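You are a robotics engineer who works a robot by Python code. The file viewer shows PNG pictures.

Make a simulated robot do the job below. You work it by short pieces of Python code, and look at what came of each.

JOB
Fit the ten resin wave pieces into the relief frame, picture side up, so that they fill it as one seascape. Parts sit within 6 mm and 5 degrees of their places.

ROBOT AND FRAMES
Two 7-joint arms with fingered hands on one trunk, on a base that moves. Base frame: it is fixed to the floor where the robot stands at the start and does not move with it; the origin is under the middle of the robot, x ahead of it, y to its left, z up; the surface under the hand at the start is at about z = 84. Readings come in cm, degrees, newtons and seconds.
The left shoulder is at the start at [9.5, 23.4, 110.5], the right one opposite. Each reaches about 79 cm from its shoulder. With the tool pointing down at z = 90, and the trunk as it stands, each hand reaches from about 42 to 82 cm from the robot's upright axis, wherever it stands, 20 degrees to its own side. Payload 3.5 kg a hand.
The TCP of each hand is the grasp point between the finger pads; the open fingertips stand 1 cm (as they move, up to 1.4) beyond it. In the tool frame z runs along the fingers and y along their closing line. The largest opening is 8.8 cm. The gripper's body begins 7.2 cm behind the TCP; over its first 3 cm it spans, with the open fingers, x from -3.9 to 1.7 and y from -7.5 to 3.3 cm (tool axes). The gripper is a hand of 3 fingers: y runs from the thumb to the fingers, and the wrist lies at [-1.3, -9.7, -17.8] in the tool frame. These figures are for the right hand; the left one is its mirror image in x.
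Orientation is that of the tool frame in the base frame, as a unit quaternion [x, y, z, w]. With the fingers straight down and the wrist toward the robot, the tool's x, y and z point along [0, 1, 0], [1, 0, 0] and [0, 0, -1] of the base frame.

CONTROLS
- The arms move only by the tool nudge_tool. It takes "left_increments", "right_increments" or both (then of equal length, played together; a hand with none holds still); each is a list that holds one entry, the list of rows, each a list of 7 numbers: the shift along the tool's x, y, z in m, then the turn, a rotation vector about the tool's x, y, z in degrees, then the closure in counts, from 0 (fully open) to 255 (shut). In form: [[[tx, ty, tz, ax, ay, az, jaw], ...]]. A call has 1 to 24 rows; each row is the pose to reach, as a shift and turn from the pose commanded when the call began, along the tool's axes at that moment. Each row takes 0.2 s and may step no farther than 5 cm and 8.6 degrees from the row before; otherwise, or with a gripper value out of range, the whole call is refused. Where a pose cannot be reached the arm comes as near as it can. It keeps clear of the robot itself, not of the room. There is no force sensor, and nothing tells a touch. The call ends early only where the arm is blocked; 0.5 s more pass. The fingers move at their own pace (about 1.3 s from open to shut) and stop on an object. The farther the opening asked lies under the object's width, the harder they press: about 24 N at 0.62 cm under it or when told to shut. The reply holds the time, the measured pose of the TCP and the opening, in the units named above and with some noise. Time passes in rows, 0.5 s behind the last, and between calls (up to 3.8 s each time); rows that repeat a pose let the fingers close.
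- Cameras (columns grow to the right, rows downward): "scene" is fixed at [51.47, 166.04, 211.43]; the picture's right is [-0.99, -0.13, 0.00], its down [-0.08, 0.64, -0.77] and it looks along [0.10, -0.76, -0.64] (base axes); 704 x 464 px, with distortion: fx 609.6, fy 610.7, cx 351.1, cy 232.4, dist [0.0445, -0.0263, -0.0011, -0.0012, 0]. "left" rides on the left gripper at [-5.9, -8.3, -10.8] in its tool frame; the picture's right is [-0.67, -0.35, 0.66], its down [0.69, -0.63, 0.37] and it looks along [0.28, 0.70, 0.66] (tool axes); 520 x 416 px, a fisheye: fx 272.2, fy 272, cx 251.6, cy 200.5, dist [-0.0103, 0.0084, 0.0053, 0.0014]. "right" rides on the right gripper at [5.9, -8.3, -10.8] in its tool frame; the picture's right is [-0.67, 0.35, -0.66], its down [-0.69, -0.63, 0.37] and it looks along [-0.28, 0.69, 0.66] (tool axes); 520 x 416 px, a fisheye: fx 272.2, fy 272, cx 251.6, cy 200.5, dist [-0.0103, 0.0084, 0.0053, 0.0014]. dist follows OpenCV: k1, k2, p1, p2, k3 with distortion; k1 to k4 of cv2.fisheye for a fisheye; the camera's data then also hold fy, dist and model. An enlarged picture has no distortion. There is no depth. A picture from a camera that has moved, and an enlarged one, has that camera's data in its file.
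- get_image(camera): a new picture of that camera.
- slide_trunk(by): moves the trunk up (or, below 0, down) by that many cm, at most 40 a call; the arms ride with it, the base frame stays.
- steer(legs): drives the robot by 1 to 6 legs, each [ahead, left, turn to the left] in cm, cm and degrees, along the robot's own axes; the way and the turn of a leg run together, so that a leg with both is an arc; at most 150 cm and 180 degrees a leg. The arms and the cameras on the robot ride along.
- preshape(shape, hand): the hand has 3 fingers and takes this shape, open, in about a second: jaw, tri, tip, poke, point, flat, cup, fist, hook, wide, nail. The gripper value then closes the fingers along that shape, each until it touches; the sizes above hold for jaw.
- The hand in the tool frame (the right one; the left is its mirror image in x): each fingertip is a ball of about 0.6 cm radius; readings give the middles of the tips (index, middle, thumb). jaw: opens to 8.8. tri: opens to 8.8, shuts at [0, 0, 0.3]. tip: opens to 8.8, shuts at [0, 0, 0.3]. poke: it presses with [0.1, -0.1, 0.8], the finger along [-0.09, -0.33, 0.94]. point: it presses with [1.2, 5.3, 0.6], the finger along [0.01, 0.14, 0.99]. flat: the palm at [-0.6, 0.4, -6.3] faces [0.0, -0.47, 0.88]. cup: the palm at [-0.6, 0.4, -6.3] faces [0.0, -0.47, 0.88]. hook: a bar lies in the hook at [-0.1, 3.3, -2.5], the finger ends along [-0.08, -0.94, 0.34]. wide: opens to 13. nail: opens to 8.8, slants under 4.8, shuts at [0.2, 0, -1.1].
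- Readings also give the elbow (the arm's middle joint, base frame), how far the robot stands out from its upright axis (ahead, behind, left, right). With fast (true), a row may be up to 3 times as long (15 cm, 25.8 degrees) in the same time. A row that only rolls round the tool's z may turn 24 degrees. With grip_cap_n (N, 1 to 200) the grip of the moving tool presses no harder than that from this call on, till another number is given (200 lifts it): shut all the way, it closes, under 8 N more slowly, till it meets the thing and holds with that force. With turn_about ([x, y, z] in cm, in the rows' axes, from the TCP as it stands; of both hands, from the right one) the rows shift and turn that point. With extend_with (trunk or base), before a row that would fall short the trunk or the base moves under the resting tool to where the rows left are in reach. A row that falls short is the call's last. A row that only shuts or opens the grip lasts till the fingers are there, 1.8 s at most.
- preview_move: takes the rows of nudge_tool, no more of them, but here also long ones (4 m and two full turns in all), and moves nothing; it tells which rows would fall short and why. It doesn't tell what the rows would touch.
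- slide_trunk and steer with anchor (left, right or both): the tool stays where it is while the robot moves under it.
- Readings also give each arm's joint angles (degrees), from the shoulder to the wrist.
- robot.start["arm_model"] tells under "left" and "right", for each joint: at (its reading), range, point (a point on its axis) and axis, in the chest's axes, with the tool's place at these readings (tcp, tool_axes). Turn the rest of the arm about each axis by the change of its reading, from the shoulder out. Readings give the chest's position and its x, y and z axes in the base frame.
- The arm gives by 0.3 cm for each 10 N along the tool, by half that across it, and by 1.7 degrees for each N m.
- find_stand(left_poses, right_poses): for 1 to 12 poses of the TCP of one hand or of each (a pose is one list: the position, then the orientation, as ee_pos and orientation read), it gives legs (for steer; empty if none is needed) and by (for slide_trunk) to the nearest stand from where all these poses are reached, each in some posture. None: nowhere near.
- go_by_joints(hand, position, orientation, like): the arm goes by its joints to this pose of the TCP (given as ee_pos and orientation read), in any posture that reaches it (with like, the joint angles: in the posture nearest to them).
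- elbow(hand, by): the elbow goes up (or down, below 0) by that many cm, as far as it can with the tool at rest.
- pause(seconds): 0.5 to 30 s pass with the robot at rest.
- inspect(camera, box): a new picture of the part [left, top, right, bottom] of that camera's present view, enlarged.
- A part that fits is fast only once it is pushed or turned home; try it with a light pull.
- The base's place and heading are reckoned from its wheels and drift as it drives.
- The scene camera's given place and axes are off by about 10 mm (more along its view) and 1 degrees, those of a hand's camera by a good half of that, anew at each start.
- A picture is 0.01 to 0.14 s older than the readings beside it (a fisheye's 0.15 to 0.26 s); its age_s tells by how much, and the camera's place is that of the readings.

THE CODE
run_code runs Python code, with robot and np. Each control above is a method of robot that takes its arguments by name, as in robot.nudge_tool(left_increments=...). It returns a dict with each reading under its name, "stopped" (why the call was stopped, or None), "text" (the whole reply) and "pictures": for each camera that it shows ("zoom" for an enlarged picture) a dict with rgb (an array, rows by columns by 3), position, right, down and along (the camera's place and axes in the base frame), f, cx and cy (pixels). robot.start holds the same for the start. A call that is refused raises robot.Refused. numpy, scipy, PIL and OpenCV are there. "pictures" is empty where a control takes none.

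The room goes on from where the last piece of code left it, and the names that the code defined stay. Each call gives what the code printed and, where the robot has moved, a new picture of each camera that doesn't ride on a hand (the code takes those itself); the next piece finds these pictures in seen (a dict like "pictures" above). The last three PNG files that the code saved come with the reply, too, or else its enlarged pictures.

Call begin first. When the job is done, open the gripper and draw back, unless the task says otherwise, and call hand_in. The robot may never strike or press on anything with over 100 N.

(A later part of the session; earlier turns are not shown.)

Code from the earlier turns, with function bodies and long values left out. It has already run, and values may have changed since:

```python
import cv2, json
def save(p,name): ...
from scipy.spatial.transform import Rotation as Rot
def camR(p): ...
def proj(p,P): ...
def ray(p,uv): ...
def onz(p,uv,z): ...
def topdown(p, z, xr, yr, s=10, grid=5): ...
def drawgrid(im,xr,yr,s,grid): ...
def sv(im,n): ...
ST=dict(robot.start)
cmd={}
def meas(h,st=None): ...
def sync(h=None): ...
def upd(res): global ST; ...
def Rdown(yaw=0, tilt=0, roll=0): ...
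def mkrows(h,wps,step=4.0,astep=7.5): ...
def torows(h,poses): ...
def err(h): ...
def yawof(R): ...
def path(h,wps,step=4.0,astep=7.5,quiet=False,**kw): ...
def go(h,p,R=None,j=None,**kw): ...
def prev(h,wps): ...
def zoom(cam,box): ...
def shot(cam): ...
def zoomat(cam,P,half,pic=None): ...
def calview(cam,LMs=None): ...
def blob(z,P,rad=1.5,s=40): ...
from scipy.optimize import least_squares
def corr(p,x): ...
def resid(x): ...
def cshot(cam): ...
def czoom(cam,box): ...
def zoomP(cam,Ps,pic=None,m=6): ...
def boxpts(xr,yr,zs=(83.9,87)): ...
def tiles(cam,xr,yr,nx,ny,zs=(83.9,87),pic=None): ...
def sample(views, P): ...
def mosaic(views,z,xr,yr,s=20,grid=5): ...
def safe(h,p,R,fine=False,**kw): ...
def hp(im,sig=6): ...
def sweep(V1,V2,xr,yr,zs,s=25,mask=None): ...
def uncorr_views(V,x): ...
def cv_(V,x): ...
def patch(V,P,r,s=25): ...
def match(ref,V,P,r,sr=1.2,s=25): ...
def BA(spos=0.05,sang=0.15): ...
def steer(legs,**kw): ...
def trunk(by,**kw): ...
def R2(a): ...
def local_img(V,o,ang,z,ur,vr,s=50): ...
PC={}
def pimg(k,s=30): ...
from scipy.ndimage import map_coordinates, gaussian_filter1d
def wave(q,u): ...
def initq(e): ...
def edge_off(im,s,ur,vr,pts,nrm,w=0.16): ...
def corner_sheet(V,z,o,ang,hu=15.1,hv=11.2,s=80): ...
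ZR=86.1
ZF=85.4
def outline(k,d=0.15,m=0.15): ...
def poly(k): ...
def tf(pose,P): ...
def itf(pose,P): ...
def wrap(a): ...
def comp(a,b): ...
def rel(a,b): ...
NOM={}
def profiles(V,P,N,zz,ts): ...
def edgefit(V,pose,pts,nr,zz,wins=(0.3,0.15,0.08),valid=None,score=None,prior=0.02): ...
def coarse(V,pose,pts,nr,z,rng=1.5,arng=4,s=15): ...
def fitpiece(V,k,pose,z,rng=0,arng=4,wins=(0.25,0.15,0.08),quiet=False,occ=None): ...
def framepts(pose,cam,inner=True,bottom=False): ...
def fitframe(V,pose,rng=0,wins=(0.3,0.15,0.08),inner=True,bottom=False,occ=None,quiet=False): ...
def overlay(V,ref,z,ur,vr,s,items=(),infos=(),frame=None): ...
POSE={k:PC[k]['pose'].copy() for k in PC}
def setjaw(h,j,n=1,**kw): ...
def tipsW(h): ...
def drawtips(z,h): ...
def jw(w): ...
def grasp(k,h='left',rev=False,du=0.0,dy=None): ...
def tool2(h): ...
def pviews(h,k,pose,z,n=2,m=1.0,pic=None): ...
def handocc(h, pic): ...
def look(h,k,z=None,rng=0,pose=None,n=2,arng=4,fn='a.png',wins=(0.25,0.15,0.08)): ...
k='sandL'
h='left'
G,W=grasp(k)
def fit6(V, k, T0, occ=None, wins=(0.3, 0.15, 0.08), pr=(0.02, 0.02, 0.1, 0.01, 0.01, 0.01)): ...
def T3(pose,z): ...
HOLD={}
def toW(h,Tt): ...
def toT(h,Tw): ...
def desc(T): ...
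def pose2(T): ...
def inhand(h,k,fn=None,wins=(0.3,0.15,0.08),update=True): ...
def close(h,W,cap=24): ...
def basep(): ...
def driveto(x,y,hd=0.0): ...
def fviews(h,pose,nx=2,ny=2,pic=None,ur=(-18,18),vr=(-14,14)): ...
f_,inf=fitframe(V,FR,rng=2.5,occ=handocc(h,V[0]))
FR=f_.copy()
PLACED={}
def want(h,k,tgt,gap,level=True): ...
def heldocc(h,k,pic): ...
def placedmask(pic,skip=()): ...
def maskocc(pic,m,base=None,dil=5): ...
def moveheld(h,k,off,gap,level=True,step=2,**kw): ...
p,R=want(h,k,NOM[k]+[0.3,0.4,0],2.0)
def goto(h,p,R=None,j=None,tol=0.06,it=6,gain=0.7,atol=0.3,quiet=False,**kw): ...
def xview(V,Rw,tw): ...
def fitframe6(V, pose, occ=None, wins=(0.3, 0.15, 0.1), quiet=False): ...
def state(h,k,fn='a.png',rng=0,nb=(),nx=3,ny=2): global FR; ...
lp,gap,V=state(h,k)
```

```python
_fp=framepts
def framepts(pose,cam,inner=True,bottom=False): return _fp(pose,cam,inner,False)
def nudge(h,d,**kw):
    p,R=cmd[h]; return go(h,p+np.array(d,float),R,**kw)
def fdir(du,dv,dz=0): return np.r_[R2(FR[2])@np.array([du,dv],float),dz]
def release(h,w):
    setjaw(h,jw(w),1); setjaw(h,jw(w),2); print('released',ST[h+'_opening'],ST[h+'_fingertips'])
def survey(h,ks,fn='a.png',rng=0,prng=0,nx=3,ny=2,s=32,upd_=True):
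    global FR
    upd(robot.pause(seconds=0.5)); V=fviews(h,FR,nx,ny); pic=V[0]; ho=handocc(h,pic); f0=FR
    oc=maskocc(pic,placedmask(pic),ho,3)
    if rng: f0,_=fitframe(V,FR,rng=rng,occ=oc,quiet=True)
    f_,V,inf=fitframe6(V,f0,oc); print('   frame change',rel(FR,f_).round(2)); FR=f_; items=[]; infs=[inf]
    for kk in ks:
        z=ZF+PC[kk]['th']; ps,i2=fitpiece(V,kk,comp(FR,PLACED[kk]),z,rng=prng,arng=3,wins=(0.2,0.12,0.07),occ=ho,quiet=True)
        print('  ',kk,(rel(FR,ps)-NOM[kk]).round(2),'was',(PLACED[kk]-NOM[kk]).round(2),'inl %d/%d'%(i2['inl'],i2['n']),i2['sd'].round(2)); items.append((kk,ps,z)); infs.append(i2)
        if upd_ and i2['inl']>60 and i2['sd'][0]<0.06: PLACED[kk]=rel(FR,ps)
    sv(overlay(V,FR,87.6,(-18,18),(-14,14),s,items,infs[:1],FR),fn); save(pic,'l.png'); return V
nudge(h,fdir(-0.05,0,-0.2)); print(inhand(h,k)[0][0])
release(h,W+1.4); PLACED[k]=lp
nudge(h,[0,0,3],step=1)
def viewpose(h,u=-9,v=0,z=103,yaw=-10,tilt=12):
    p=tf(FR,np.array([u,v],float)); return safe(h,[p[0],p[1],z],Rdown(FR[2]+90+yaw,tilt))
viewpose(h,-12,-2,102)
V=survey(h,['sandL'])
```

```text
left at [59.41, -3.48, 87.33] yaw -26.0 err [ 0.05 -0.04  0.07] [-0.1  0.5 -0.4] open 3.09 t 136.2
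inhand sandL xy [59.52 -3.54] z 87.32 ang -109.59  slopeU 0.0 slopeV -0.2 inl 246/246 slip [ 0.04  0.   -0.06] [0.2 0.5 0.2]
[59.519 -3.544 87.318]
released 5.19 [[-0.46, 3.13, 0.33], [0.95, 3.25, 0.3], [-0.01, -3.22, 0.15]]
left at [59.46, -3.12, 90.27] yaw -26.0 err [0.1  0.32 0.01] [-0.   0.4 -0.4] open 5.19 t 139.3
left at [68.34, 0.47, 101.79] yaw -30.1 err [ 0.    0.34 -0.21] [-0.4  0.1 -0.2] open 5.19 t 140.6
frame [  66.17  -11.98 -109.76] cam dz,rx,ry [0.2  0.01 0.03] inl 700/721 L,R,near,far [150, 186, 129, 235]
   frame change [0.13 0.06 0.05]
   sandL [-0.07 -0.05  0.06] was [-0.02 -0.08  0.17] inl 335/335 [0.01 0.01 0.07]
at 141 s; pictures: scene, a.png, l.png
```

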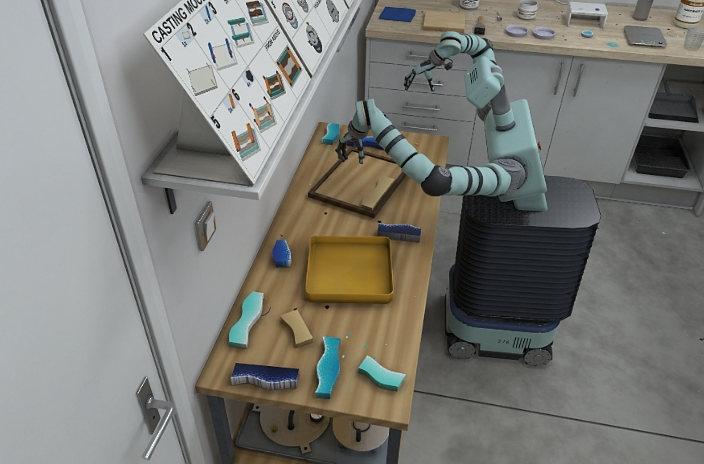

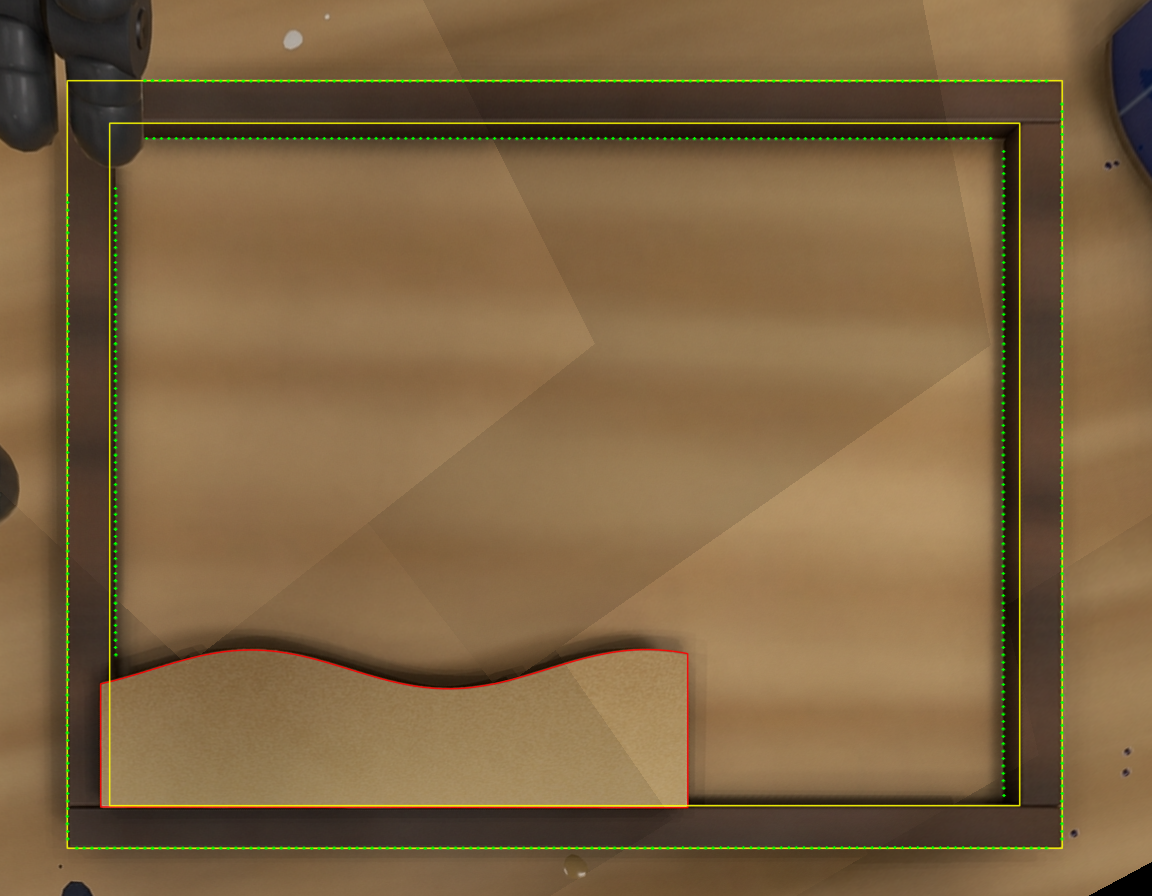

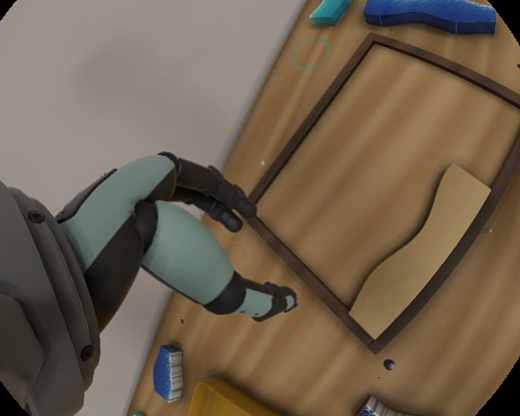

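```python
def relpose(x,y,z,yaw=0):
    b=basep(); p=tf(b,np.array([x,y],float)); return [p[0],p[1],z],Rdown(yaw+b[2])
def approach(h,k,rev=False,rng=1.5,ex=2.4,hz=7,du=0.0,dy=None):
    global G,W
    G,W=grasp(k,h,rev,du,dy); g=comp(POSE[k],G); top=PC[k]['z']; print('grasp',G.round(2),'W %.2f'%W,'world',g.round(1))
    sync(h); tx=prev(h,[([g[0],g[1],max(top+hz,cmd[h][0][2]-2)],Rdown(g[2])),([g[0],g[1],top-0.4],Rdown(g[2]))])
    if 'every row' not in tx: print(tx.split('\n')[0]); return False
    ok=path(h,[([g[0],g[1],max(top+hz,cmd[h][0][2]-2)],Rdown(g[2]),jw(W+ex)),([g[0],g[1],top+hz],Rdown(g[2]),jw(W+ex))])
    POSE[k],V=look(h,k,rng=rng); save(V[0],'l.png'); return ok
def grab(h,k,depth=0.3,lift=97):
    top=PC[k]['z']; g=comp(POSE[k],G)
    if not goto(h,[g[0],g[1],top+1.6],Rdown(g[2]),tol=0.15,it=2): return False
    POSE[k],V=look(h,k,fn=None,wins=(0.35,0.15,0.08)); g=comp(POSE[k],G)
    if not goto(h,[g[0],g[1],top-depth],Rdown(g[2]),tol=0.1,it=4,step=0.8): return False
    close(h,W)
    ps,V=look(h,k,fn=None,rng=0.5); HOLD[h]=toT(h,T3(ps,top)); inhand(h,k,update=False)
    nudge(h,[0,0,1.6],step=0.5); upd(robot.pause(seconds=0.5)); T,V=inhand(h,k,'b.png',wins=(0.45,0.2,0.08)); save(V[0],'l.png')
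    dep=-(T[1].T@(tipsW(h)-T[0]).T)[2]; print('grip depth',dep.round(2),'open',ST[h+'_opening'])
    good=T[0][2]>top+0.9 and dep.mean()>0.2
    if good and lift: p,R=cmd[h]; go(h,[p[0],p[1],lift],R,step=2)
    return good
safe(h,*relpose(55,20,99,-10)); driveto(7,40)
k='sandS'; approach(h,k)
```

```text
left at [59.93, -4.2, 98.9] yaw -9.5 err [-0.08 -0.47 -0.1 ] [-0.  -0.5  0.1] open 5.19 t 142.3
steer None [6.02, 37.1, 1.4] t 146.1
grasp [ 0.22 -0.27 93.76] W 3.80 world [76.5 58.3 36.3]
left at [76.46, 58.11, 92.73] yaw 36.4 err [-0.   -0.19 -0.07] [ 0.2 -0.2  0.1] open 6.0 t 148.5
sandS [ 76.22  57.83 -57.53] inl 172/176/247 sd [0.01 0.01 0.17]
   change [ 0.49 -0.73 -0.05]
at 149 s; pictures: scene, a.png, l.png
```

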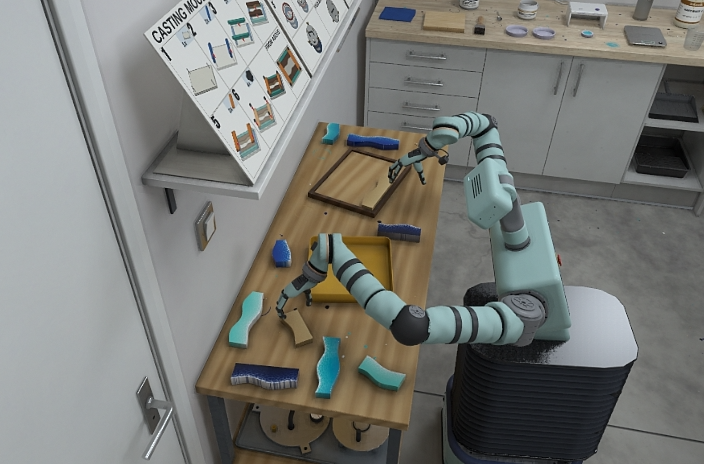

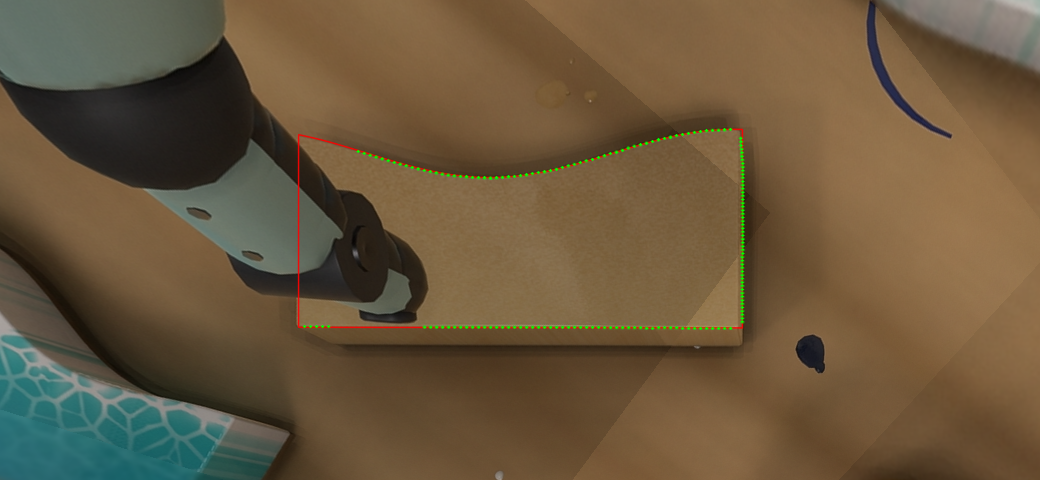

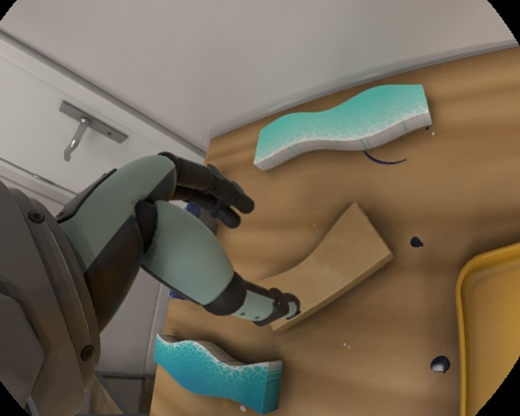

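```python
ok=grab(h,k,depth=0.25); print(ok)
def carry(h,k,bx,by,yaw=-20,rp=(55,20)):
    p,R=relpose(rp[0],rp[1],97,yaw)
    if not safe(h,p,R,step=2.5,astep=6): return False
    driveto(bx,by); upd(robot.pause(seconds=0.5)); inhand(h,k,wins=(0.45,0.2,0.08)); return True
if ok:
    carry(h,k,5,-27)
    p,R=want(h,k,NOM[k]+[0,0.4,0],7.0); safe(h,p,R,step=2.5)
    lp,gap,V=state(h,k,rng=2.0,nb=['sandL'])
```

```text
left at [76.15, 57.58, 87.29] yaw 36.3 err [ 0.04  0.08 -0.11] [0.2 0.1 0. ] [0.14, 0.14] open 6.0 t 151.1
sandS [ 76.1   57.86 -57.5 ] inl 140/144/247 sd [0.01 0.01 0.21]
   change [-0.09 -0.09  0.03]
left at [75.99, 57.45, 85.52] yaw 36.3 err [-0.   -0.08 -0.03] [ 0.3  0.3 -0. ] [0.24, 0.15, 0.21, 0.13] open 6.0 t 154.7
closed 3.05 W 3.80 [[-0.45, 2.14, 0.31], [0.96, 2.15, 0.3], [-0.1, -2.35, 0.18]] [76.0, 57.47, 85.52]
sandS [ 75.79  57.5  -58.54] inl 106/116/247 sd [0.01 0.02 0.2 ]
   change [ 0.13 -0.46 -1.03]
inhand sandS xy [75.79 57.5 ] z 85.80 ang -58.26  slopeU -0.5 slopeV 0.1 inl 115/117 slip [-0.  0.  0.] [0.1 0.5 0.3]
left at [75.91, 57.56, 87.21] yaw 36.3 err [-0.08  0.11  0.09] [0. 0. 0.] open 3.01 t 158.6
inhand sandS xy [75.72 57.68] z 87.44 ang -58.32  slopeU -1.0 slopeV 0.1 inl 115/118 slip [-0.04  0.11 -0.06] [0.1 1.  0.2]
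grip depth [0.54 0.54 0.39] open 3.01
left at [76.05, 57.5, 96.91] yaw 36.3 err [ 0.06  0.05 -0.09] [0. 0. 0.] open 2.96 t 160.5
True
left at [60.38, 58.58, 97.22] yaw -18.8 err [-0.13  0.15  0.22] [ 0.2 -0.1 -0.2] open 2.96 t 163.0
steer None [4.47, -27.37, -0.5] t 166.8
inhand sandS xy [59.3  -7.54] z 97.25 ang -115.47  slopeU 1.9 slopeV -0.2 inl 103/105 slip [ 0.29  0.12 -0.05] [-0.5 -2.5 -0.4]
left at [54.85, -17.62, 94.27] yaw -15.1 err [-0.05  0.11  0.14] [-0.2 -0.  -0.3] open 2.96 t 168.7
frame [  66.21  -12.4  -110.01] cam dz,rx,ry [-0.08  0.09 -0.03] inl 239/282 L,R,near,far [51, 84, 43, 61]
   frame change [ 0.38  0.18 -0.24]
inhand sandS xy [ 55.15 -17.52] z 94.44 ang -110.18  slopeU 0.2 slopeV -0.2 inl 118/122 slip [-0.24 -0.04  0.05] [-0.2  0.  -0.1]
   nb sandL [ 0.09 -0.14 -0.1 ] was [-0.07 -0.05  0.06] inl 170/180 [0.05 0.01 0.09]
== sandS off nominal [-0.73  0.36 -0.18] gap 7.14 grip depth 0.50
at 169 s; pictures: scene, b.png, a.png, l.png
```

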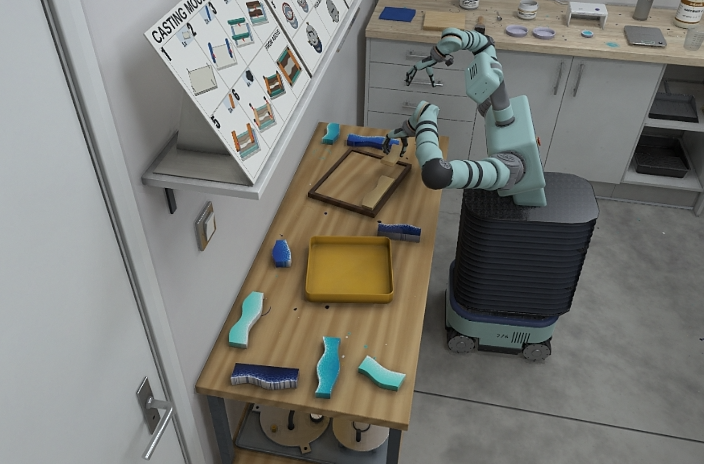

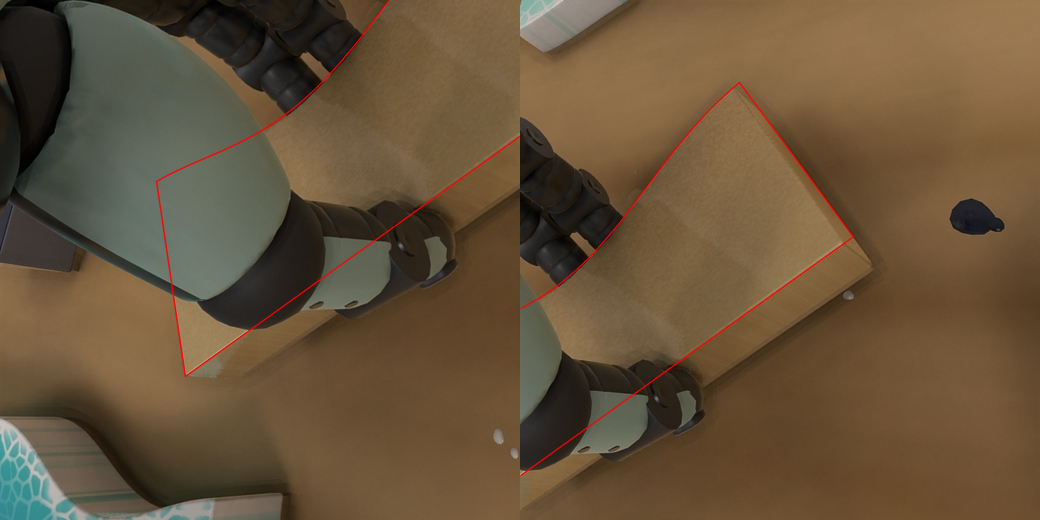

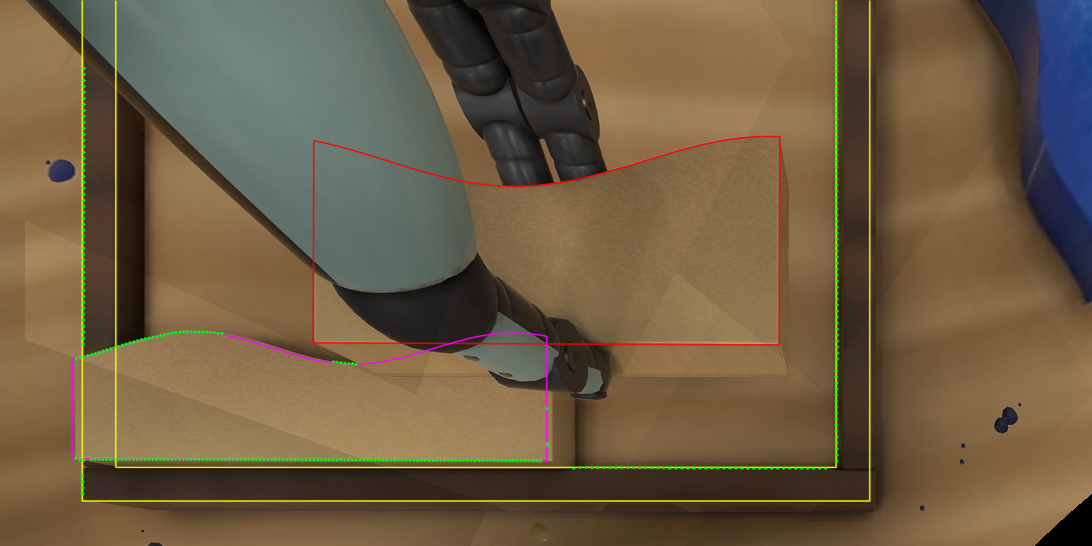

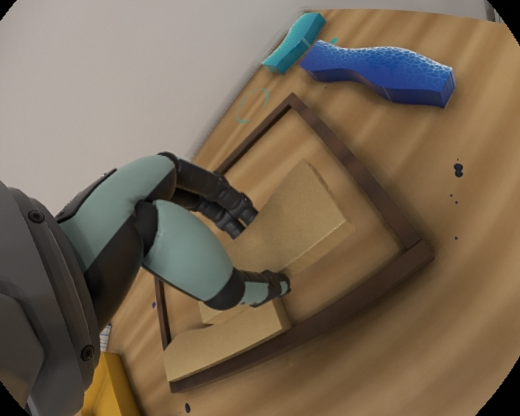

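```python
TS=40
def gray_hp(im,s1=1.0,s2=6):
    g=np.log(im.astype(np.float32).mean(-1)+15); return cv2.GaussianBlur(g,(0,0),s1)-cv2.GaussianBlur(g,(0,0),s2)
def settex(k,V,pose,z):
    p=PC[k]; p['tex']=local_img(V,pose[:2],pose[2],z,(-11,11),(-4,4),TS); p['texh']=gray_hp(p['tex'])
    m=np.zeros(p['texh'].shape,np.uint8); P=poly(k); cv2.fillPoly(m,[np.round(np.c_[(P[:,0]+11)*TS,(4-P[:,1])*TS]).astype(np.int32)],1)
    dt=cv2.distanceTransform(m,cv2.DIST_C,3); p['pat']=[(r,c) for r in range(0,m.shape[0],16) for c in range(0,m.shape[1],24) if dt[r,c]>26]
for k_ in PC: settex(k_,PC[k_]['V'],PC[k_]['pose'],PC[k_]['z'])
def plane_img(V,T,ur=(-11,11),vr=(-4,4),s=TS):
    us=np.arange(ur[0],ur[1]-1e-6,1/s); vs=np.arange(vr[1],vr[0]+1e-6,-1/s); U,W_=np.meshgrid(us,vs)
    return sample(V,np.stack([U,W_,0*U],-1)@T[1].T+T[0])
def texmatch(V,k,T,sr=0.4,thr=0.6):
    p=PC[k]; a=gray_hp(plane_img(V,T)); r0=20; n=int(sr*TS); A=[];B=[]
    for r,c in p['pat']:
        if r-r0-n<0 or c-r0-n<0: continue
        t=p['texh'][r-r0:r+r0+1,c-r0:c+r0+1]; w=a[r-r0-n:r+r0+n+1,c-r0-n:c+r0+n+1]
        if w.shape!=(2*r0+2*n+1,)*2: continue
        cc=cv2.matchTemplate(w,t,cv2.TM_CCOEFF_NORMED); i,j=np.unravel_index(cc.argmax(),cc.shape)
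        if cc[i,j]<thr or not(0<i<2*n and 0<j<2*n): continue
        di=0.5*(cc[i-1,j]-cc[i+1,j])/(cc[i-1,j]-2*cc[i,j]+cc[i+1,j]); dj=0.5*(cc[i,j-1]-cc[i,j+1])/(cc[i,j-1]-2*cc[i,j]+cc[i,j+1])
        A.append([c/TS-11,4-r/TS]); B.append([(c+j+dj-n)/TS-11,4-(r+i+di-n)/TS])
    return np.array(A).reshape(-1,2),np.array(B).reshape(-1,2)
LASTFIT={}
def fit6(V,k,T0,occ=None,wins=(0.3,0.15,0.08),pr=(0.02,0.02,0.1,0.01,0.01,0.01)):
    pts,nr=outline(k); P3=np.c_[pts,np.zeros(len(pts))]; N3=np.c_[nr,np.zeros(len(pts))]; p,R=T0; cam=V[0]['position']
    for w in wins:
        A,B=texmatch(V,k,(p,R),max(0.15,w*1.3),0.45 if k[:4]=='sand' else 0.6); DB=np.c_[B,np.zeros(len(B))]@R.T+p-cam
        ts=np.arange(-w-0.12,w+0.121,0.01); P=P3@R.T+p; N=N3@R.T
        prf=sample(V,P[:,None,:]+N[:,None,:]*ts[None,:,None]).astype(float); ok=prf.sum(-1).min(1)>0
        g=np.linalg.norm(gaussian_filter1d(gaussian_filter1d(prf,0.7,axis=0),3,axis=1,order=1),axis=-1); g[:,np.abs(ts)>w]=0
        off=ts[g.argmax(1)]; ok&=(g.max(1)>0.4)&(np.abs(off)<w-0.011)
        if occ is not None: ok&=~occ(P)
        D=P+N*off[:,None]-cam; we=0.4 if len(A)>12 else 1.0
        def f(x):
            Rn=R@Rot.from_rotvec(np.radians(x[3:])).as_matrix(); pn=p+R@x[:3]; c=Rn.T@(cam-pn)
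            hit=lambda d:c[:2]+d[:,:2]*(-c[2]/d[:,2])[:,None]
            return np.r_[(hit(DB@Rn)-A).ravel()*1.5,((hit(D[ok]@Rn)-pts[ok])*nr[ok]).sum(1)*we,x*np.array(pr)]
        r_=least_squares(f,np.zeros(6),loss='cauchy',f_scale=max(0.02,w/6)); x=r_.x
        p,R=p+R@x[:3],R@Rot.from_rotvec(np.radians(x[3:])).as_matrix()
    nt=int((np.abs(r_.fun[:2*len(A)].reshape(-1,2)).max(1)<0.06).sum()) if len(A) else 0; LASTFIT.update(nt=nt,na=len(A))
    print('   [tex %d/%d]'%(nt,len(A)),end=' ')
    return (p,R),int((np.abs(r_.fun[2*len(A):-6])<0.04*we).sum()),int(ok.sum())
T=toW(h,HOLD[h]); T2,ni,n=fit6(V,k,T,handocc(h,V[0])); print(desc(T),'\n',desc(T2),ni,n)
im=local_img(V,FR[:2],FR[2],ZR,(8,19),(-14,0),50).astype(np.float32)
ch=np.log((im[...,1]+6)/(im[...,2]+6)); ch2=np.log((im[...,0]+im[...,1]+12)/(2*im[...,2]+12))
a=overlay(V,FR,ZR,(8,19),(-14,0),50,frame=FR)
sv(np.hstack([a,np.repeat(np.clip(ch*400,0,255).astype(np.uint8)[...,None],3,-1)]),'a.png')
print(itf(FR,V[0]['position'][:2]),V[0]['position'][2])
```

```text
[tex 60/60] xy [ 55.15 -17.52] z 94.44 ang -110.18  slopeU 0.2 slopeV -0.2 
 xy [ 55.17 -17.48] z 94.44 ang -110.25  slopeU 0.2 slopeV 0.1 57 118
[ 16.157 -17.096] 105.56772682566505
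at 169 s; pictures: a.png
```

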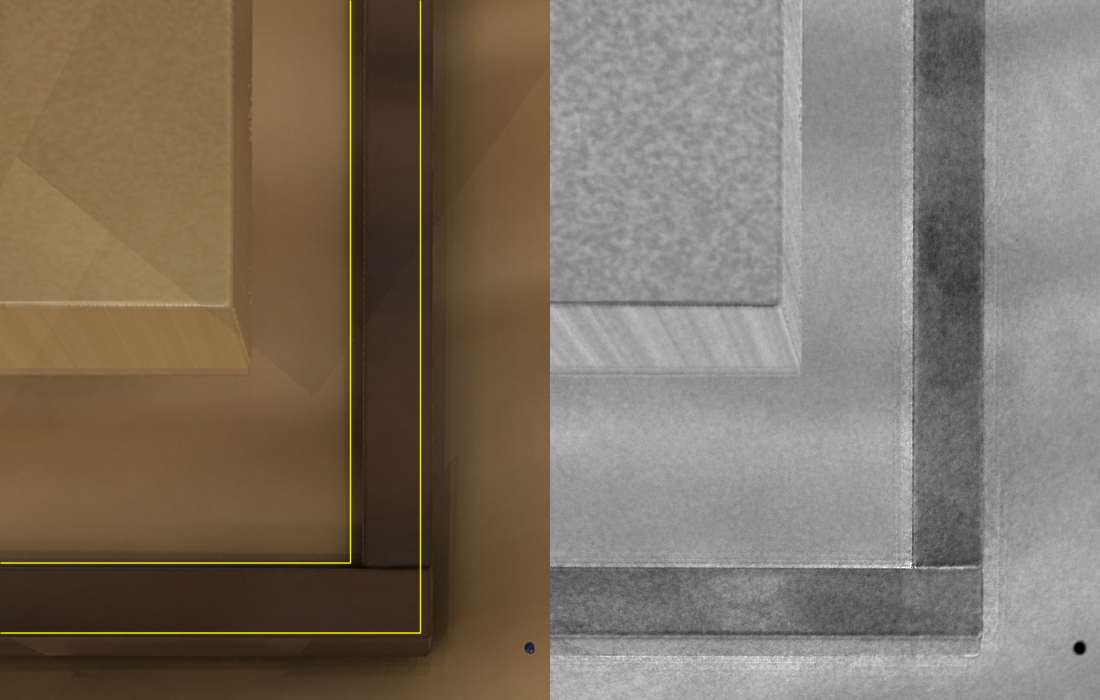

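```python
def frameedges(pose,cam):
    c=itf(pose,cam[:2]); pts=[];nr=[];wt=[]
    for ax,hh,ho in((0,15,11.25),(1,11.25,15)):
        for sg in(-1,1):
            for off,out in((0,-1),(1.4,1)):
                t=np.arange(-ho-off+0.3,ho+off-0.3,0.25); P=np.zeros((len(t),2)); P[:,1-ax]=t
                n=np.zeros(2); n[ax]=sg*out; facing=(c[ax]-sg*(hh+off))*n[ax]>0.5
                if facing: continue
                P[:,ax]=sg*(hh+off); pts.append(P); nr.append(np.tile(n,(len(t),1))); wt.append(np.ones(len(t)))
    return np.vstack(pts),np.vstack(nr),np.concatenate(wt)
def fitframe6(V,pose,occ=None,wins=(0.45,0.2,0.1),quiet=False):
    pose=np.array(pose,float); tot=np.zeros(3)
    for w in wins:
        cam=V[0]['position']; pts,nr,wt=frameedges(pose,cam); zz=np.full(len(pts),ZR-0.03)
        P=tf(pose,pts); N=nr@R2(pose[2]).T; ts=np.arange(-w-0.15,w+0.151,0.01)
        pr=np.mean([profiles(V,P+np.c_[-N[:,1],N[:,0]]*e,N,zz,ts) for e in(-0.08,0,0.08)],0); ok=pr.sum(-1).min(1)>0
        ft=np.log((pr[...,1]+6)/(pr[...,2]+6))
        g=gaussian_filter1d(gaussian_filter1d(ft,0.7,axis=0),3.5,axis=1,order=1); g[:,np.abs(ts)>w]=0
        off=ts[g.argmax(1)]; ok&=(g.max(1)>0.005)&(np.abs(off)<w-0.011)
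        ins=pr[np.arange(len(pr)),np.clip(g.argmax(1)-12,0,None)]; ok&=(ins[:,0]>ins[:,1]*1.03)&(ins[:,0]<150)
        if occ is not None: ok&=~occ(np.c_[P,zz])
        E=P+N*off[:,None]; D=np.c_[E,zz]-cam
        def f(x):
            d_=D[ok]@Rot.from_rotvec(np.radians([x[4],x[5],0])).as_matrix().T; c=cam+[0,0,x[3]]
            q=c[:2]+d_[:,:2]*((zz[ok]-c[2])/d_[:,2])[:,None]
            return np.r_[((itf(x[:3],q)-pts[ok])*nr[ok]).sum(1)*wt[ok],(x[:3]-pose)*0.02,(x[3:]+tot-[0.1,0,0])*[0.4,0.3,0.3]]
        r_=least_squares(f,np.r_[pose,0,0,0],loss='cauchy',f_scale=max(0.025,w/4)); x=r_.x; pose=x[:3]; tot+=x[3:]
        Rw=Rot.from_rotvec(np.radians([x[4],x[5],0])).as_matrix(); V=xview(V,Rw,cam+[0,0,x[3]]-Rw@cam)
    inl=ok.copy(); inl[ok]=np.abs(r_.fun[:-6])<0.05
    sides=[int((inl&(sg*pts[:,ax]>(14.9 if ax==0 else 11.2))&(nr[:,ax]!=0)).sum()) for ax in(0,1) for sg in(-1,1)]
    if not quiet: print('frame',pose.round(2),'cam dz,rx,ry',tot.round(2),'inl %d/%d'%(inl.sum(),ok.sum()),'L,R,near,far',sides)
    return pose,V,dict(ok=inl,P=E,zz=zz)
def fitflat(V,k,pose,z,occ=None,wins=(0.3,0.1),free=False):
    T,ni,n=fit6(V,k,T3(pose,z),occ,wins,pr=(0.02,0.02,0.1,0.02,0.02,0.01) if free else (0.02,0.02,30,10,10,0.01))
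    return T,ni,n
def state(h,k,fn='a.png',rng=0,nb=(),nx=3,ny=2):
    global FR
    upd(robot.pause(seconds=0.5))
    T=toW(h,HOLD[h]); V=pviews(h,k,pose2(T),T[0][2],2,1.0); pic=V[0]; V=V+fviews(h,FR,nx,ny,pic)[1:]
    ho=handocc(h,pic); hm=heldocc(h,k,pic); oc=maskocc(pic,hm|placedmask(pic),ho,3); f0=FR
    if rng: f0,_=fitframe(V,FR,rng=rng,occ=oc,quiet=True)
    f_,V,inf=fitframe6(V,f0,oc); print('   frame change',rel(FR,f_).round(2)); FR=f_
    T2,ni,n=fit6(V,k,T,ho,(0.35,0.15,0.08)); d=T[1].T@(T2[0]-T[0]); a=Rot.from_matrix(T[1].T@T2[1]).as_rotvec(degrees=True)
    print('inhand',k,desc(T2),'inl %d/%d'%(ni,n),'slip',d.round(2),a.round(1)); T=T2; HOLD[h]=toT(h,T)
    items=[]
    for kk in nb:
        z=ZF+PC[kk]['th']; Tn,ni,n=fitflat(V,kk,comp(FR,PLACED[kk]),z,maskocc(pic,hm,ho,3)); ps=pose2(Tn)
        print('nb',kk,(rel(FR,ps)-NOM[kk]).round(2),'was',(PLACED[kk]-NOM[kk]).round(2),'inl %d/%d'%(ni,n)); items.append((kk,ps,z,(255,0,255)))
    lp=rel(FR,pose2(T)); P=poly(k); B=np.c_[P,np.full(len(P),-PC[k]['th'])]@T[1].T+T[0]; gap=B[:,2].min()-ZF
    bc=T[0]-T[1][:,2]*PC[k]['th']; lb=rel(FR,np.r_[bc[:2],pose2(T)[2]]); Bl=itf(FR,B[:,:2])
    print('==',k,'bottom off nominal',(lb-NOM[k]).round(2),'gap %.2f..%.2f'%(gap,B[:,2].max()-ZF),'u %.2f..%.2f v %.2f..%.2f'%(Bl[:,0].min(),Bl[:,0].max(),Bl[:,1].min(),Bl[:,1].max()),'tips z',(tipsW(h)[:,2]-0.6).round(2),'depth',(-(T[1].T@(tipsW(h)-T[0]).T)[2]).round(2))
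    if fn:
        sv(overlay(V,FR,T[0][2],(lp[0]-13,lp[0]+13),(lp[1]-7,lp[1]+6),42,[(k,pose2(T),T[0][2])]+items,[inf],FR),fn); save(pic,'l.png')
    return lb,gap,V
def want(h,k,tgt,gap,tilt=0.0):
    # tgt: pose of the bottom face's centre in the frame; gap: lowest edge above the floor; tilt>0: far side down
    w=comp(FR,np.array(tgt,float)); Rp=Rot.from_euler('z',w[2],degrees=True).as_matrix()@Rot.from_euler('x',-tilt,degrees=True).as_matrix()
    P=poly(k); low=(np.c_[P,np.zeros(len(P))]@Rp.T)[:,2].min()
    top=np.r_[w[:2],ZF+gap-low]+Rp[:,2]*PC[k]['th']; pt,Rt=HOLD[h]; R=Rp@Rt.T
    return top-R@pt,R
def moveheld(h,k,off,gap,tilt=0.0,step=2,**kw):
    p,R=want(h,k,NOM[k]+np.array(off,float),gap,tilt); return goto(h,p,R,step=step,**kw)
lp,gap,V=state(h,k,nb=['sandL'],fn=None)
moveheld(h,k,[0.35,0.3,0],2.4,it=1); moveheld(h,k,[0.25,0.3,0],1.1,it=2,step=0.7)
lp,gap,V=state(h,k,nb=['sandL'])
```

```text
frame [  66.03  -12.67 -110.12] cam dz,rx,ry [-0.06 -0.08  0.05] inl 333/340 L,R,near,far [50, 180, 43, 60]
   frame change [ 0.32 -0.07 -0.11]
   [tex 59/59] inhand sandS xy [ 55.15 -17.51] z 94.44 ang -110.24  slopeU 0.6 slopeV -0.1 inl 65/120 slip [ 0.01  0.   -0.  ] [ 0.1 -0.4 -0.1]
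   [tex 178/182] nb sandL [ 0.06 -0.09  0.05] was [-0.07 -0.05  0.06] inl 253/253
== sandS bottom off nominal [-1.03  0.44 -0.12] gap 7.08..7.19 u 2.75..13.86 v -10.75..-5.79 tips z [93.38 93.26 93.37] depth [0.45 0.56 0.47]
left at [54.5, -19.03, 89.5] yaw -15.0 err [ 0.04 -0.16  0.02] [-0.1 -0.1  0. ] [0.2] open 2.92 t 171.2
left at [54.38, -18.72, 88.23] yaw -14.8 err [-0.12  0.06  0.05] [-0.   0.   0.2] [0.01, 0.17] open 2.88 t 173.9
frame [  65.79  -12.49 -110.03] cam dz,rx,ry [ 0.09 -0.    0.2 ] inl 225/251 L,R,near,far [19, 63, 88, 55]
   frame change [-0.09 -0.28  0.09]
   [tex 53/53] inhand sandS xy [ 54.48 -18.55] z 88.34 ang -110.91  slopeU -1.6 slopeV -0.0 inl 84/119 slip [-0.08  0.01 -0.09] [ 0.   1.7 -1. ]
   [tex 183/183] nb sandL [ 0.08 -0.01  0.05] was [-0.07 -0.05  0.06] inl 227/266
== sandS bottom off nominal [ 0.18  0.45 -0.88] gap 0.88..1.20 u 3.93..15.10 v -10.82..-5.82 tips z [87.38 87.45 87.33] depth [0.35 0.32 0.4 ]
at 174 s; pictures: scene, a.png, l.png
```

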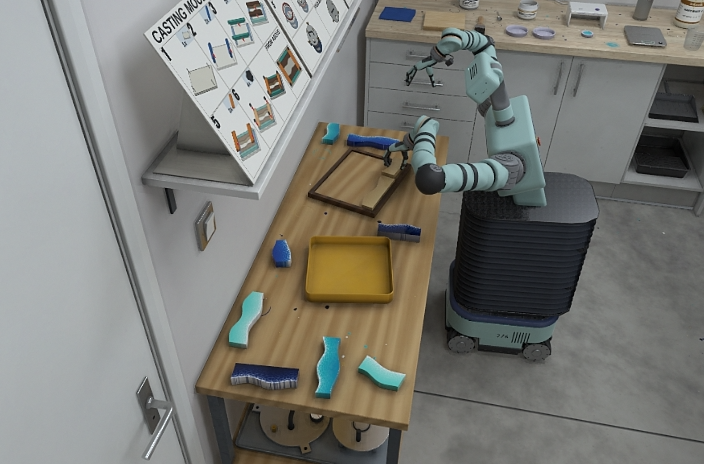

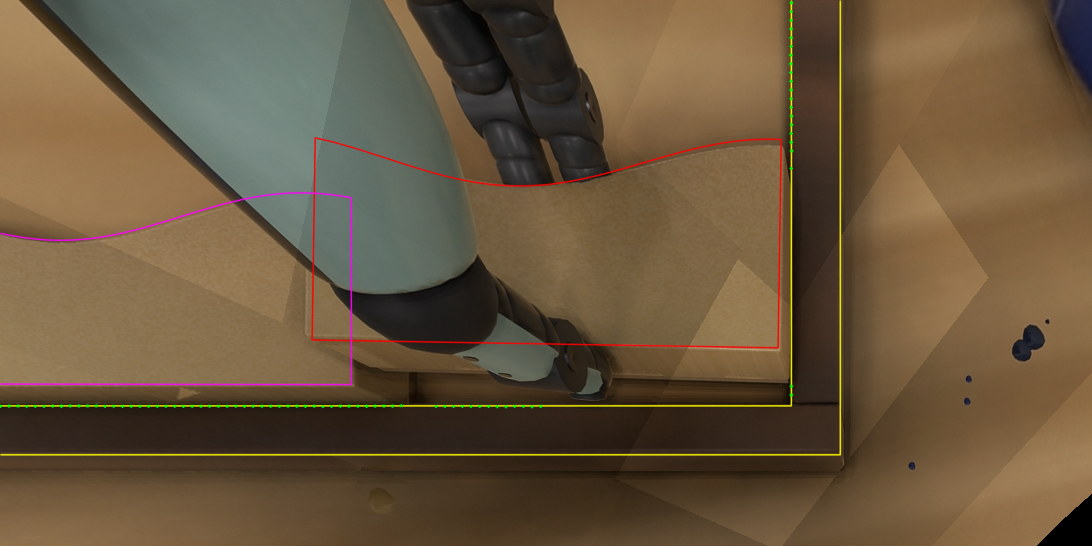

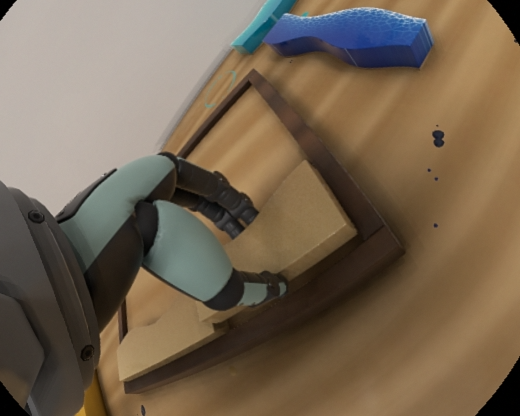

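```python
moveheld(h,k,[-0.08,0.25,0],0.95,it=2,step=0.4)
lp,gap,V=state(h,k,nb=['sandL'],nx=2,ny=2)
```

```text
left at [54.35, -18.34, 88.11] yaw -14.0 err [ 0.05  0.03 -0.02] [ 0.1 -0.1 -0.1] [0.09, 0.06] open 2.88 t 176.3
frame [  65.92  -12.58 -110.08] cam dz,rx,ry [0.   0.05 0.01] inl 210/293 L,R,near,far [15, 115, 21, 59]
   frame change [ 0.03  0.15 -0.05]
   [tex 61/61] inhand sandS xy [ 54.42 -18.19] z 88.18 ang -110.07  slopeU 0.5 slopeV 0.4 inl 76/122 slip [ 0.03 -0.02 -0.04] [ 0.4 -0.6  0. ]
   [tex 184/184] nb sandL [ 0.05 -0.08  0.1 ] was [-0.07 -0.05  0.06] inl 208/260
== sandS bottom off nominal [-0.1   0.14  0.01] gap 0.81..0.95 u 3.69..14.79 v -11.05..-6.08 tips z [87.24 87.16 87.1 ] depth [0.36 0.42 0.46]
at 177 s; pictures: scene, a.png, l.png
```

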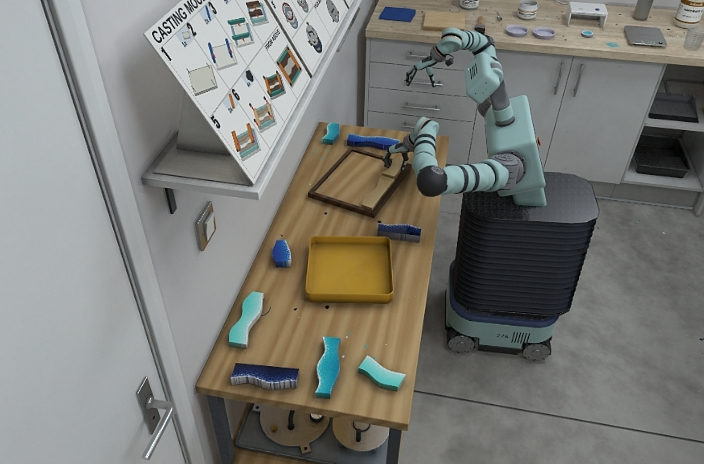

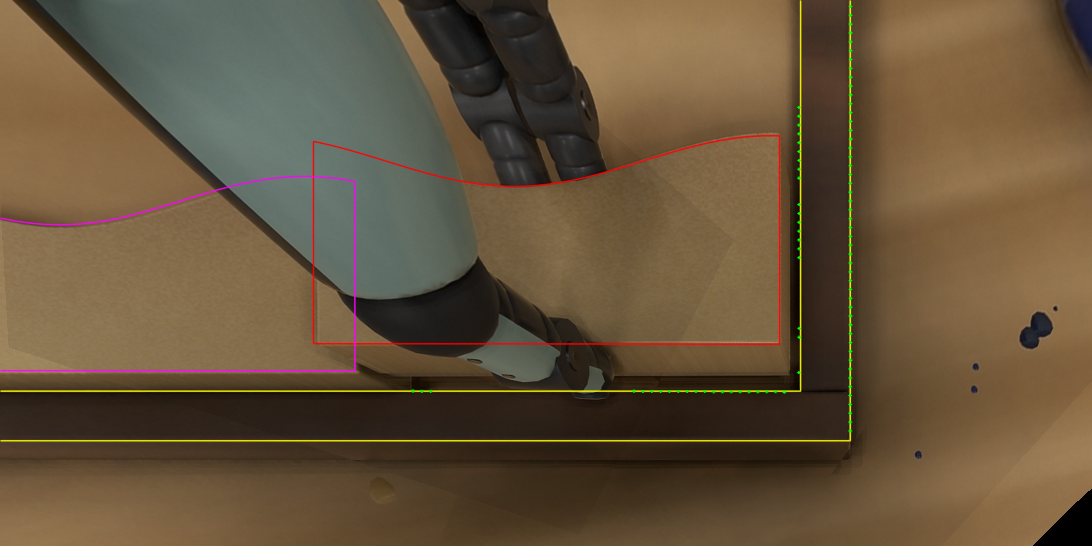

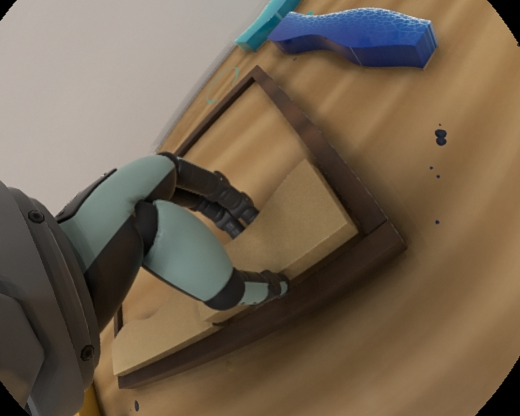

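```python
nudge(h,fdir(0.03,0.03,-0.55),step=0.2); nudge(h,fdir(0,-0.22,-0.2),step=0.15)
lp,gap,V=state(h,k,nb=['sandL'],nx=2,ny=2)
```

```text
left at [54.29, -18.3, 87.55] yaw -13.9 err [-0.06  0.11 -0.03] [ 0.1 -0.2  0.2] open 2.88 t 177.7
left at [54.17, -18.31, 87.34] yaw -13.9 err [ 0.03  0.03 -0.04] [ 0.1 -0.   0.2] open 2.88 t 178.6
frame [  65.88  -12.62 -110.17] cam dz,rx,ry [-0.04  0.03  0.06] inl 176/253 L,R,near,far [9, 107, 0, 60]
   frame change [ 0.05 -0.03 -0.08]
   [tex 48/48] inhand sandS xy [ 54.28 -18.23] z 87.42 ang -109.94  slopeU -0.2 slopeV 0.2 inl 123/123 slip [0.05 0.06 0.  ] [-0.2  0.7  0.1]
   [tex 190/190] nb sandL [0.05 0.02 0.07] was [-0.07 -0.05  0.06] inl 210/256
== sandS bottom off nominal [-0.08  0.05  0.23] gap 0.10..0.15 u 3.70..14.81 v -11.14..-6.14 tips z [86.48 86.4  86.41] depth [0.35 0.43 0.4 ]
at 179 s; pictures: scene, a.png, l.png
```

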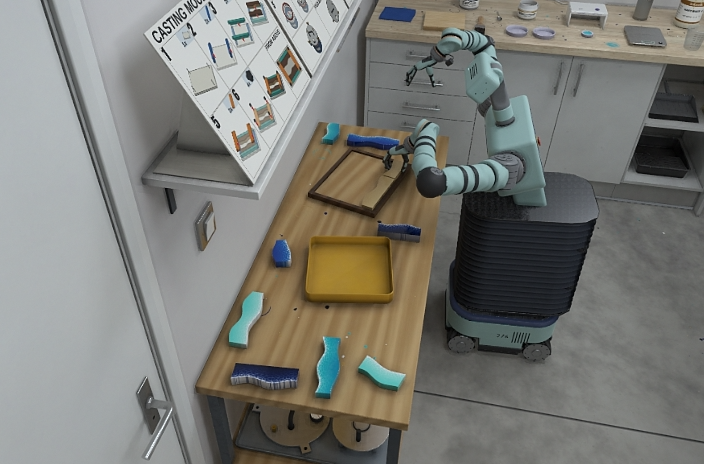

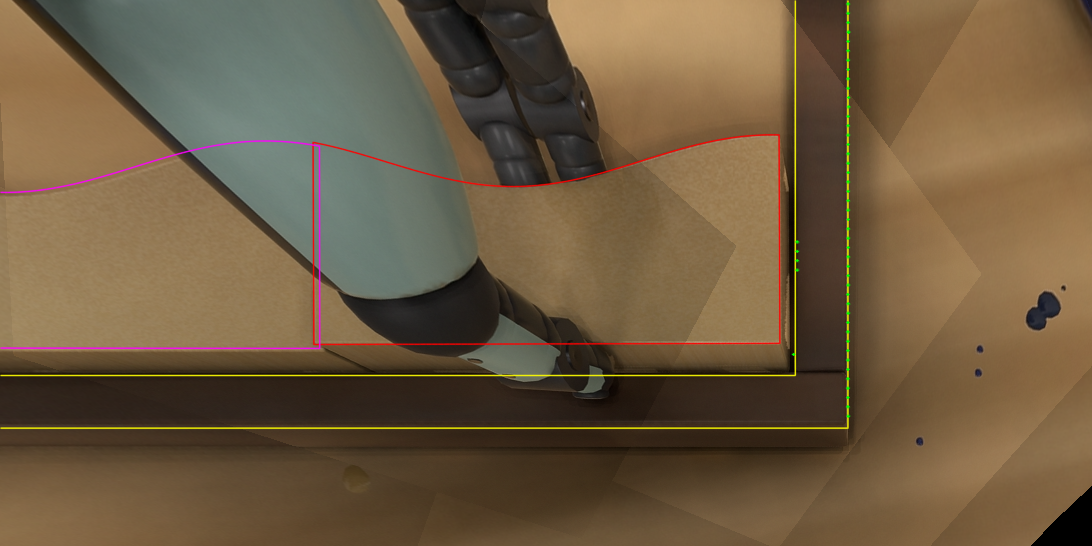

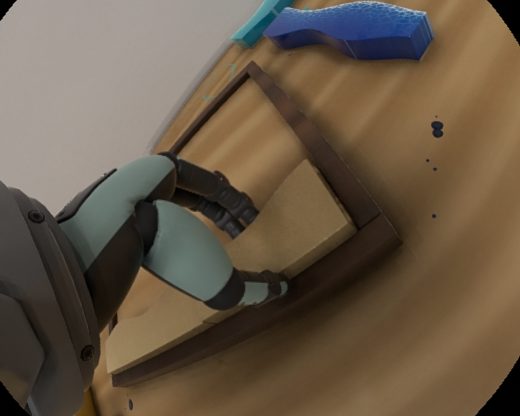

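```python
def survey(h,ks,fn='a.png',rng=0,nx=3,ny=2,s=32,wins=(0.4,0.1)):
    global FR
    upd(robot.pause(seconds=0.5)); V=fviews(h,FR,nx,ny); pic=V[0]; ho=handocc(h,pic); f0=FR
    oc=maskocc(pic,placedmask(pic),ho,3)
    if rng: f0,_=fitframe(V,FR,rng=rng,occ=oc,quiet=True)
    f_,V,inf=fitframe6(V,f0,oc); print('   frame change',rel(FR,f_).round(2)); FR=f_; items=[]
    for kk in ks:
        z=ZF+PC[kk]['th']; Tf,_,_=fitflat(V,kk,comp(FR,PLACED[kk]),z,ho,wins,free=True); Tn,ni,n=fitflat(V,kk,pose2(Tf),z,ho,(0.3,0.1)); ps=pose2(Tn)
        print(kk,(rel(FR,ps)-NOM[kk]).round(2),'was',(PLACED[kk]-NOM[kk]).round(2),'inl %d/%d'%(ni,n),'| free: dz %.2f slopeU %.1f slopeV %.1f'%(Tf[0][2]-z,*np.degrees(np.arcsin(Tf[1][2,:2])))); items.append((kk,ps,z))
        if LASTFIT['nt']>10: PLACED[kk]=rel(FR,ps)
    sv(overlay(V,FR,87.6,(-18,18),(-14,14),s,items,[inf],FR),fn); save(pic,'l.png'); return V
nudge(h,fdir(0.03,-0.08,-0.12))
release(h,W+1.4); PLACED[k]=lp; nudge(h,[0,0,3],step=1)
viewpose(h,-12,-2,102)
V=survey(h,['sandL','sandS'])
```

```text
left at [54.07, -18.23, 87.25] yaw -14.0 err [ 0.01  0.11 -0.01] [ 0.1 -0.2  0.1] open 2.89 t 179.5
released 5.17 [[-0.56, 3.18, 0.33], [0.87, 3.22, 0.44], [0.01, -3.32, 0.28]]
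left at [53.87, -18.17, 90.36] yaw -13.8 err [-0.19  0.17  0.1 ] [-0.  -0.1  0.2] open 5.17 t 182.3
left at [68.16, -0.7, 101.94] yaw -30.2 err [ 0.02 -0.04 -0.06] [-0.1  0.1  0. ] open 5.17 t 184.8
frame [  65.77  -12.68 -110.32] cam dz,rx,ry [ 0.13 -0.04  0.52] inl 350/408 L,R,near,far [79, 77, 117, 77]
   frame change [ 0.09 -0.08 -0.16]
   [tex 210/210]    [tex 210/210] sandL [-0.11 -0.05  0.33] was [-0.07 -0.05  0.06] inl 335/335 | free: dz 0.11 slopeU 0.2 slopeV -0.5
   [tex 106/106]    [tex 106/106] sandS [-0.23 -0.02  0.31] was [-0.08  0.05  0.23] inl 176/241 | free: dz 0.21 slopeU -0.0 slopeV -0.4
at 185 s; pictures: scene, a.png, l.png
```

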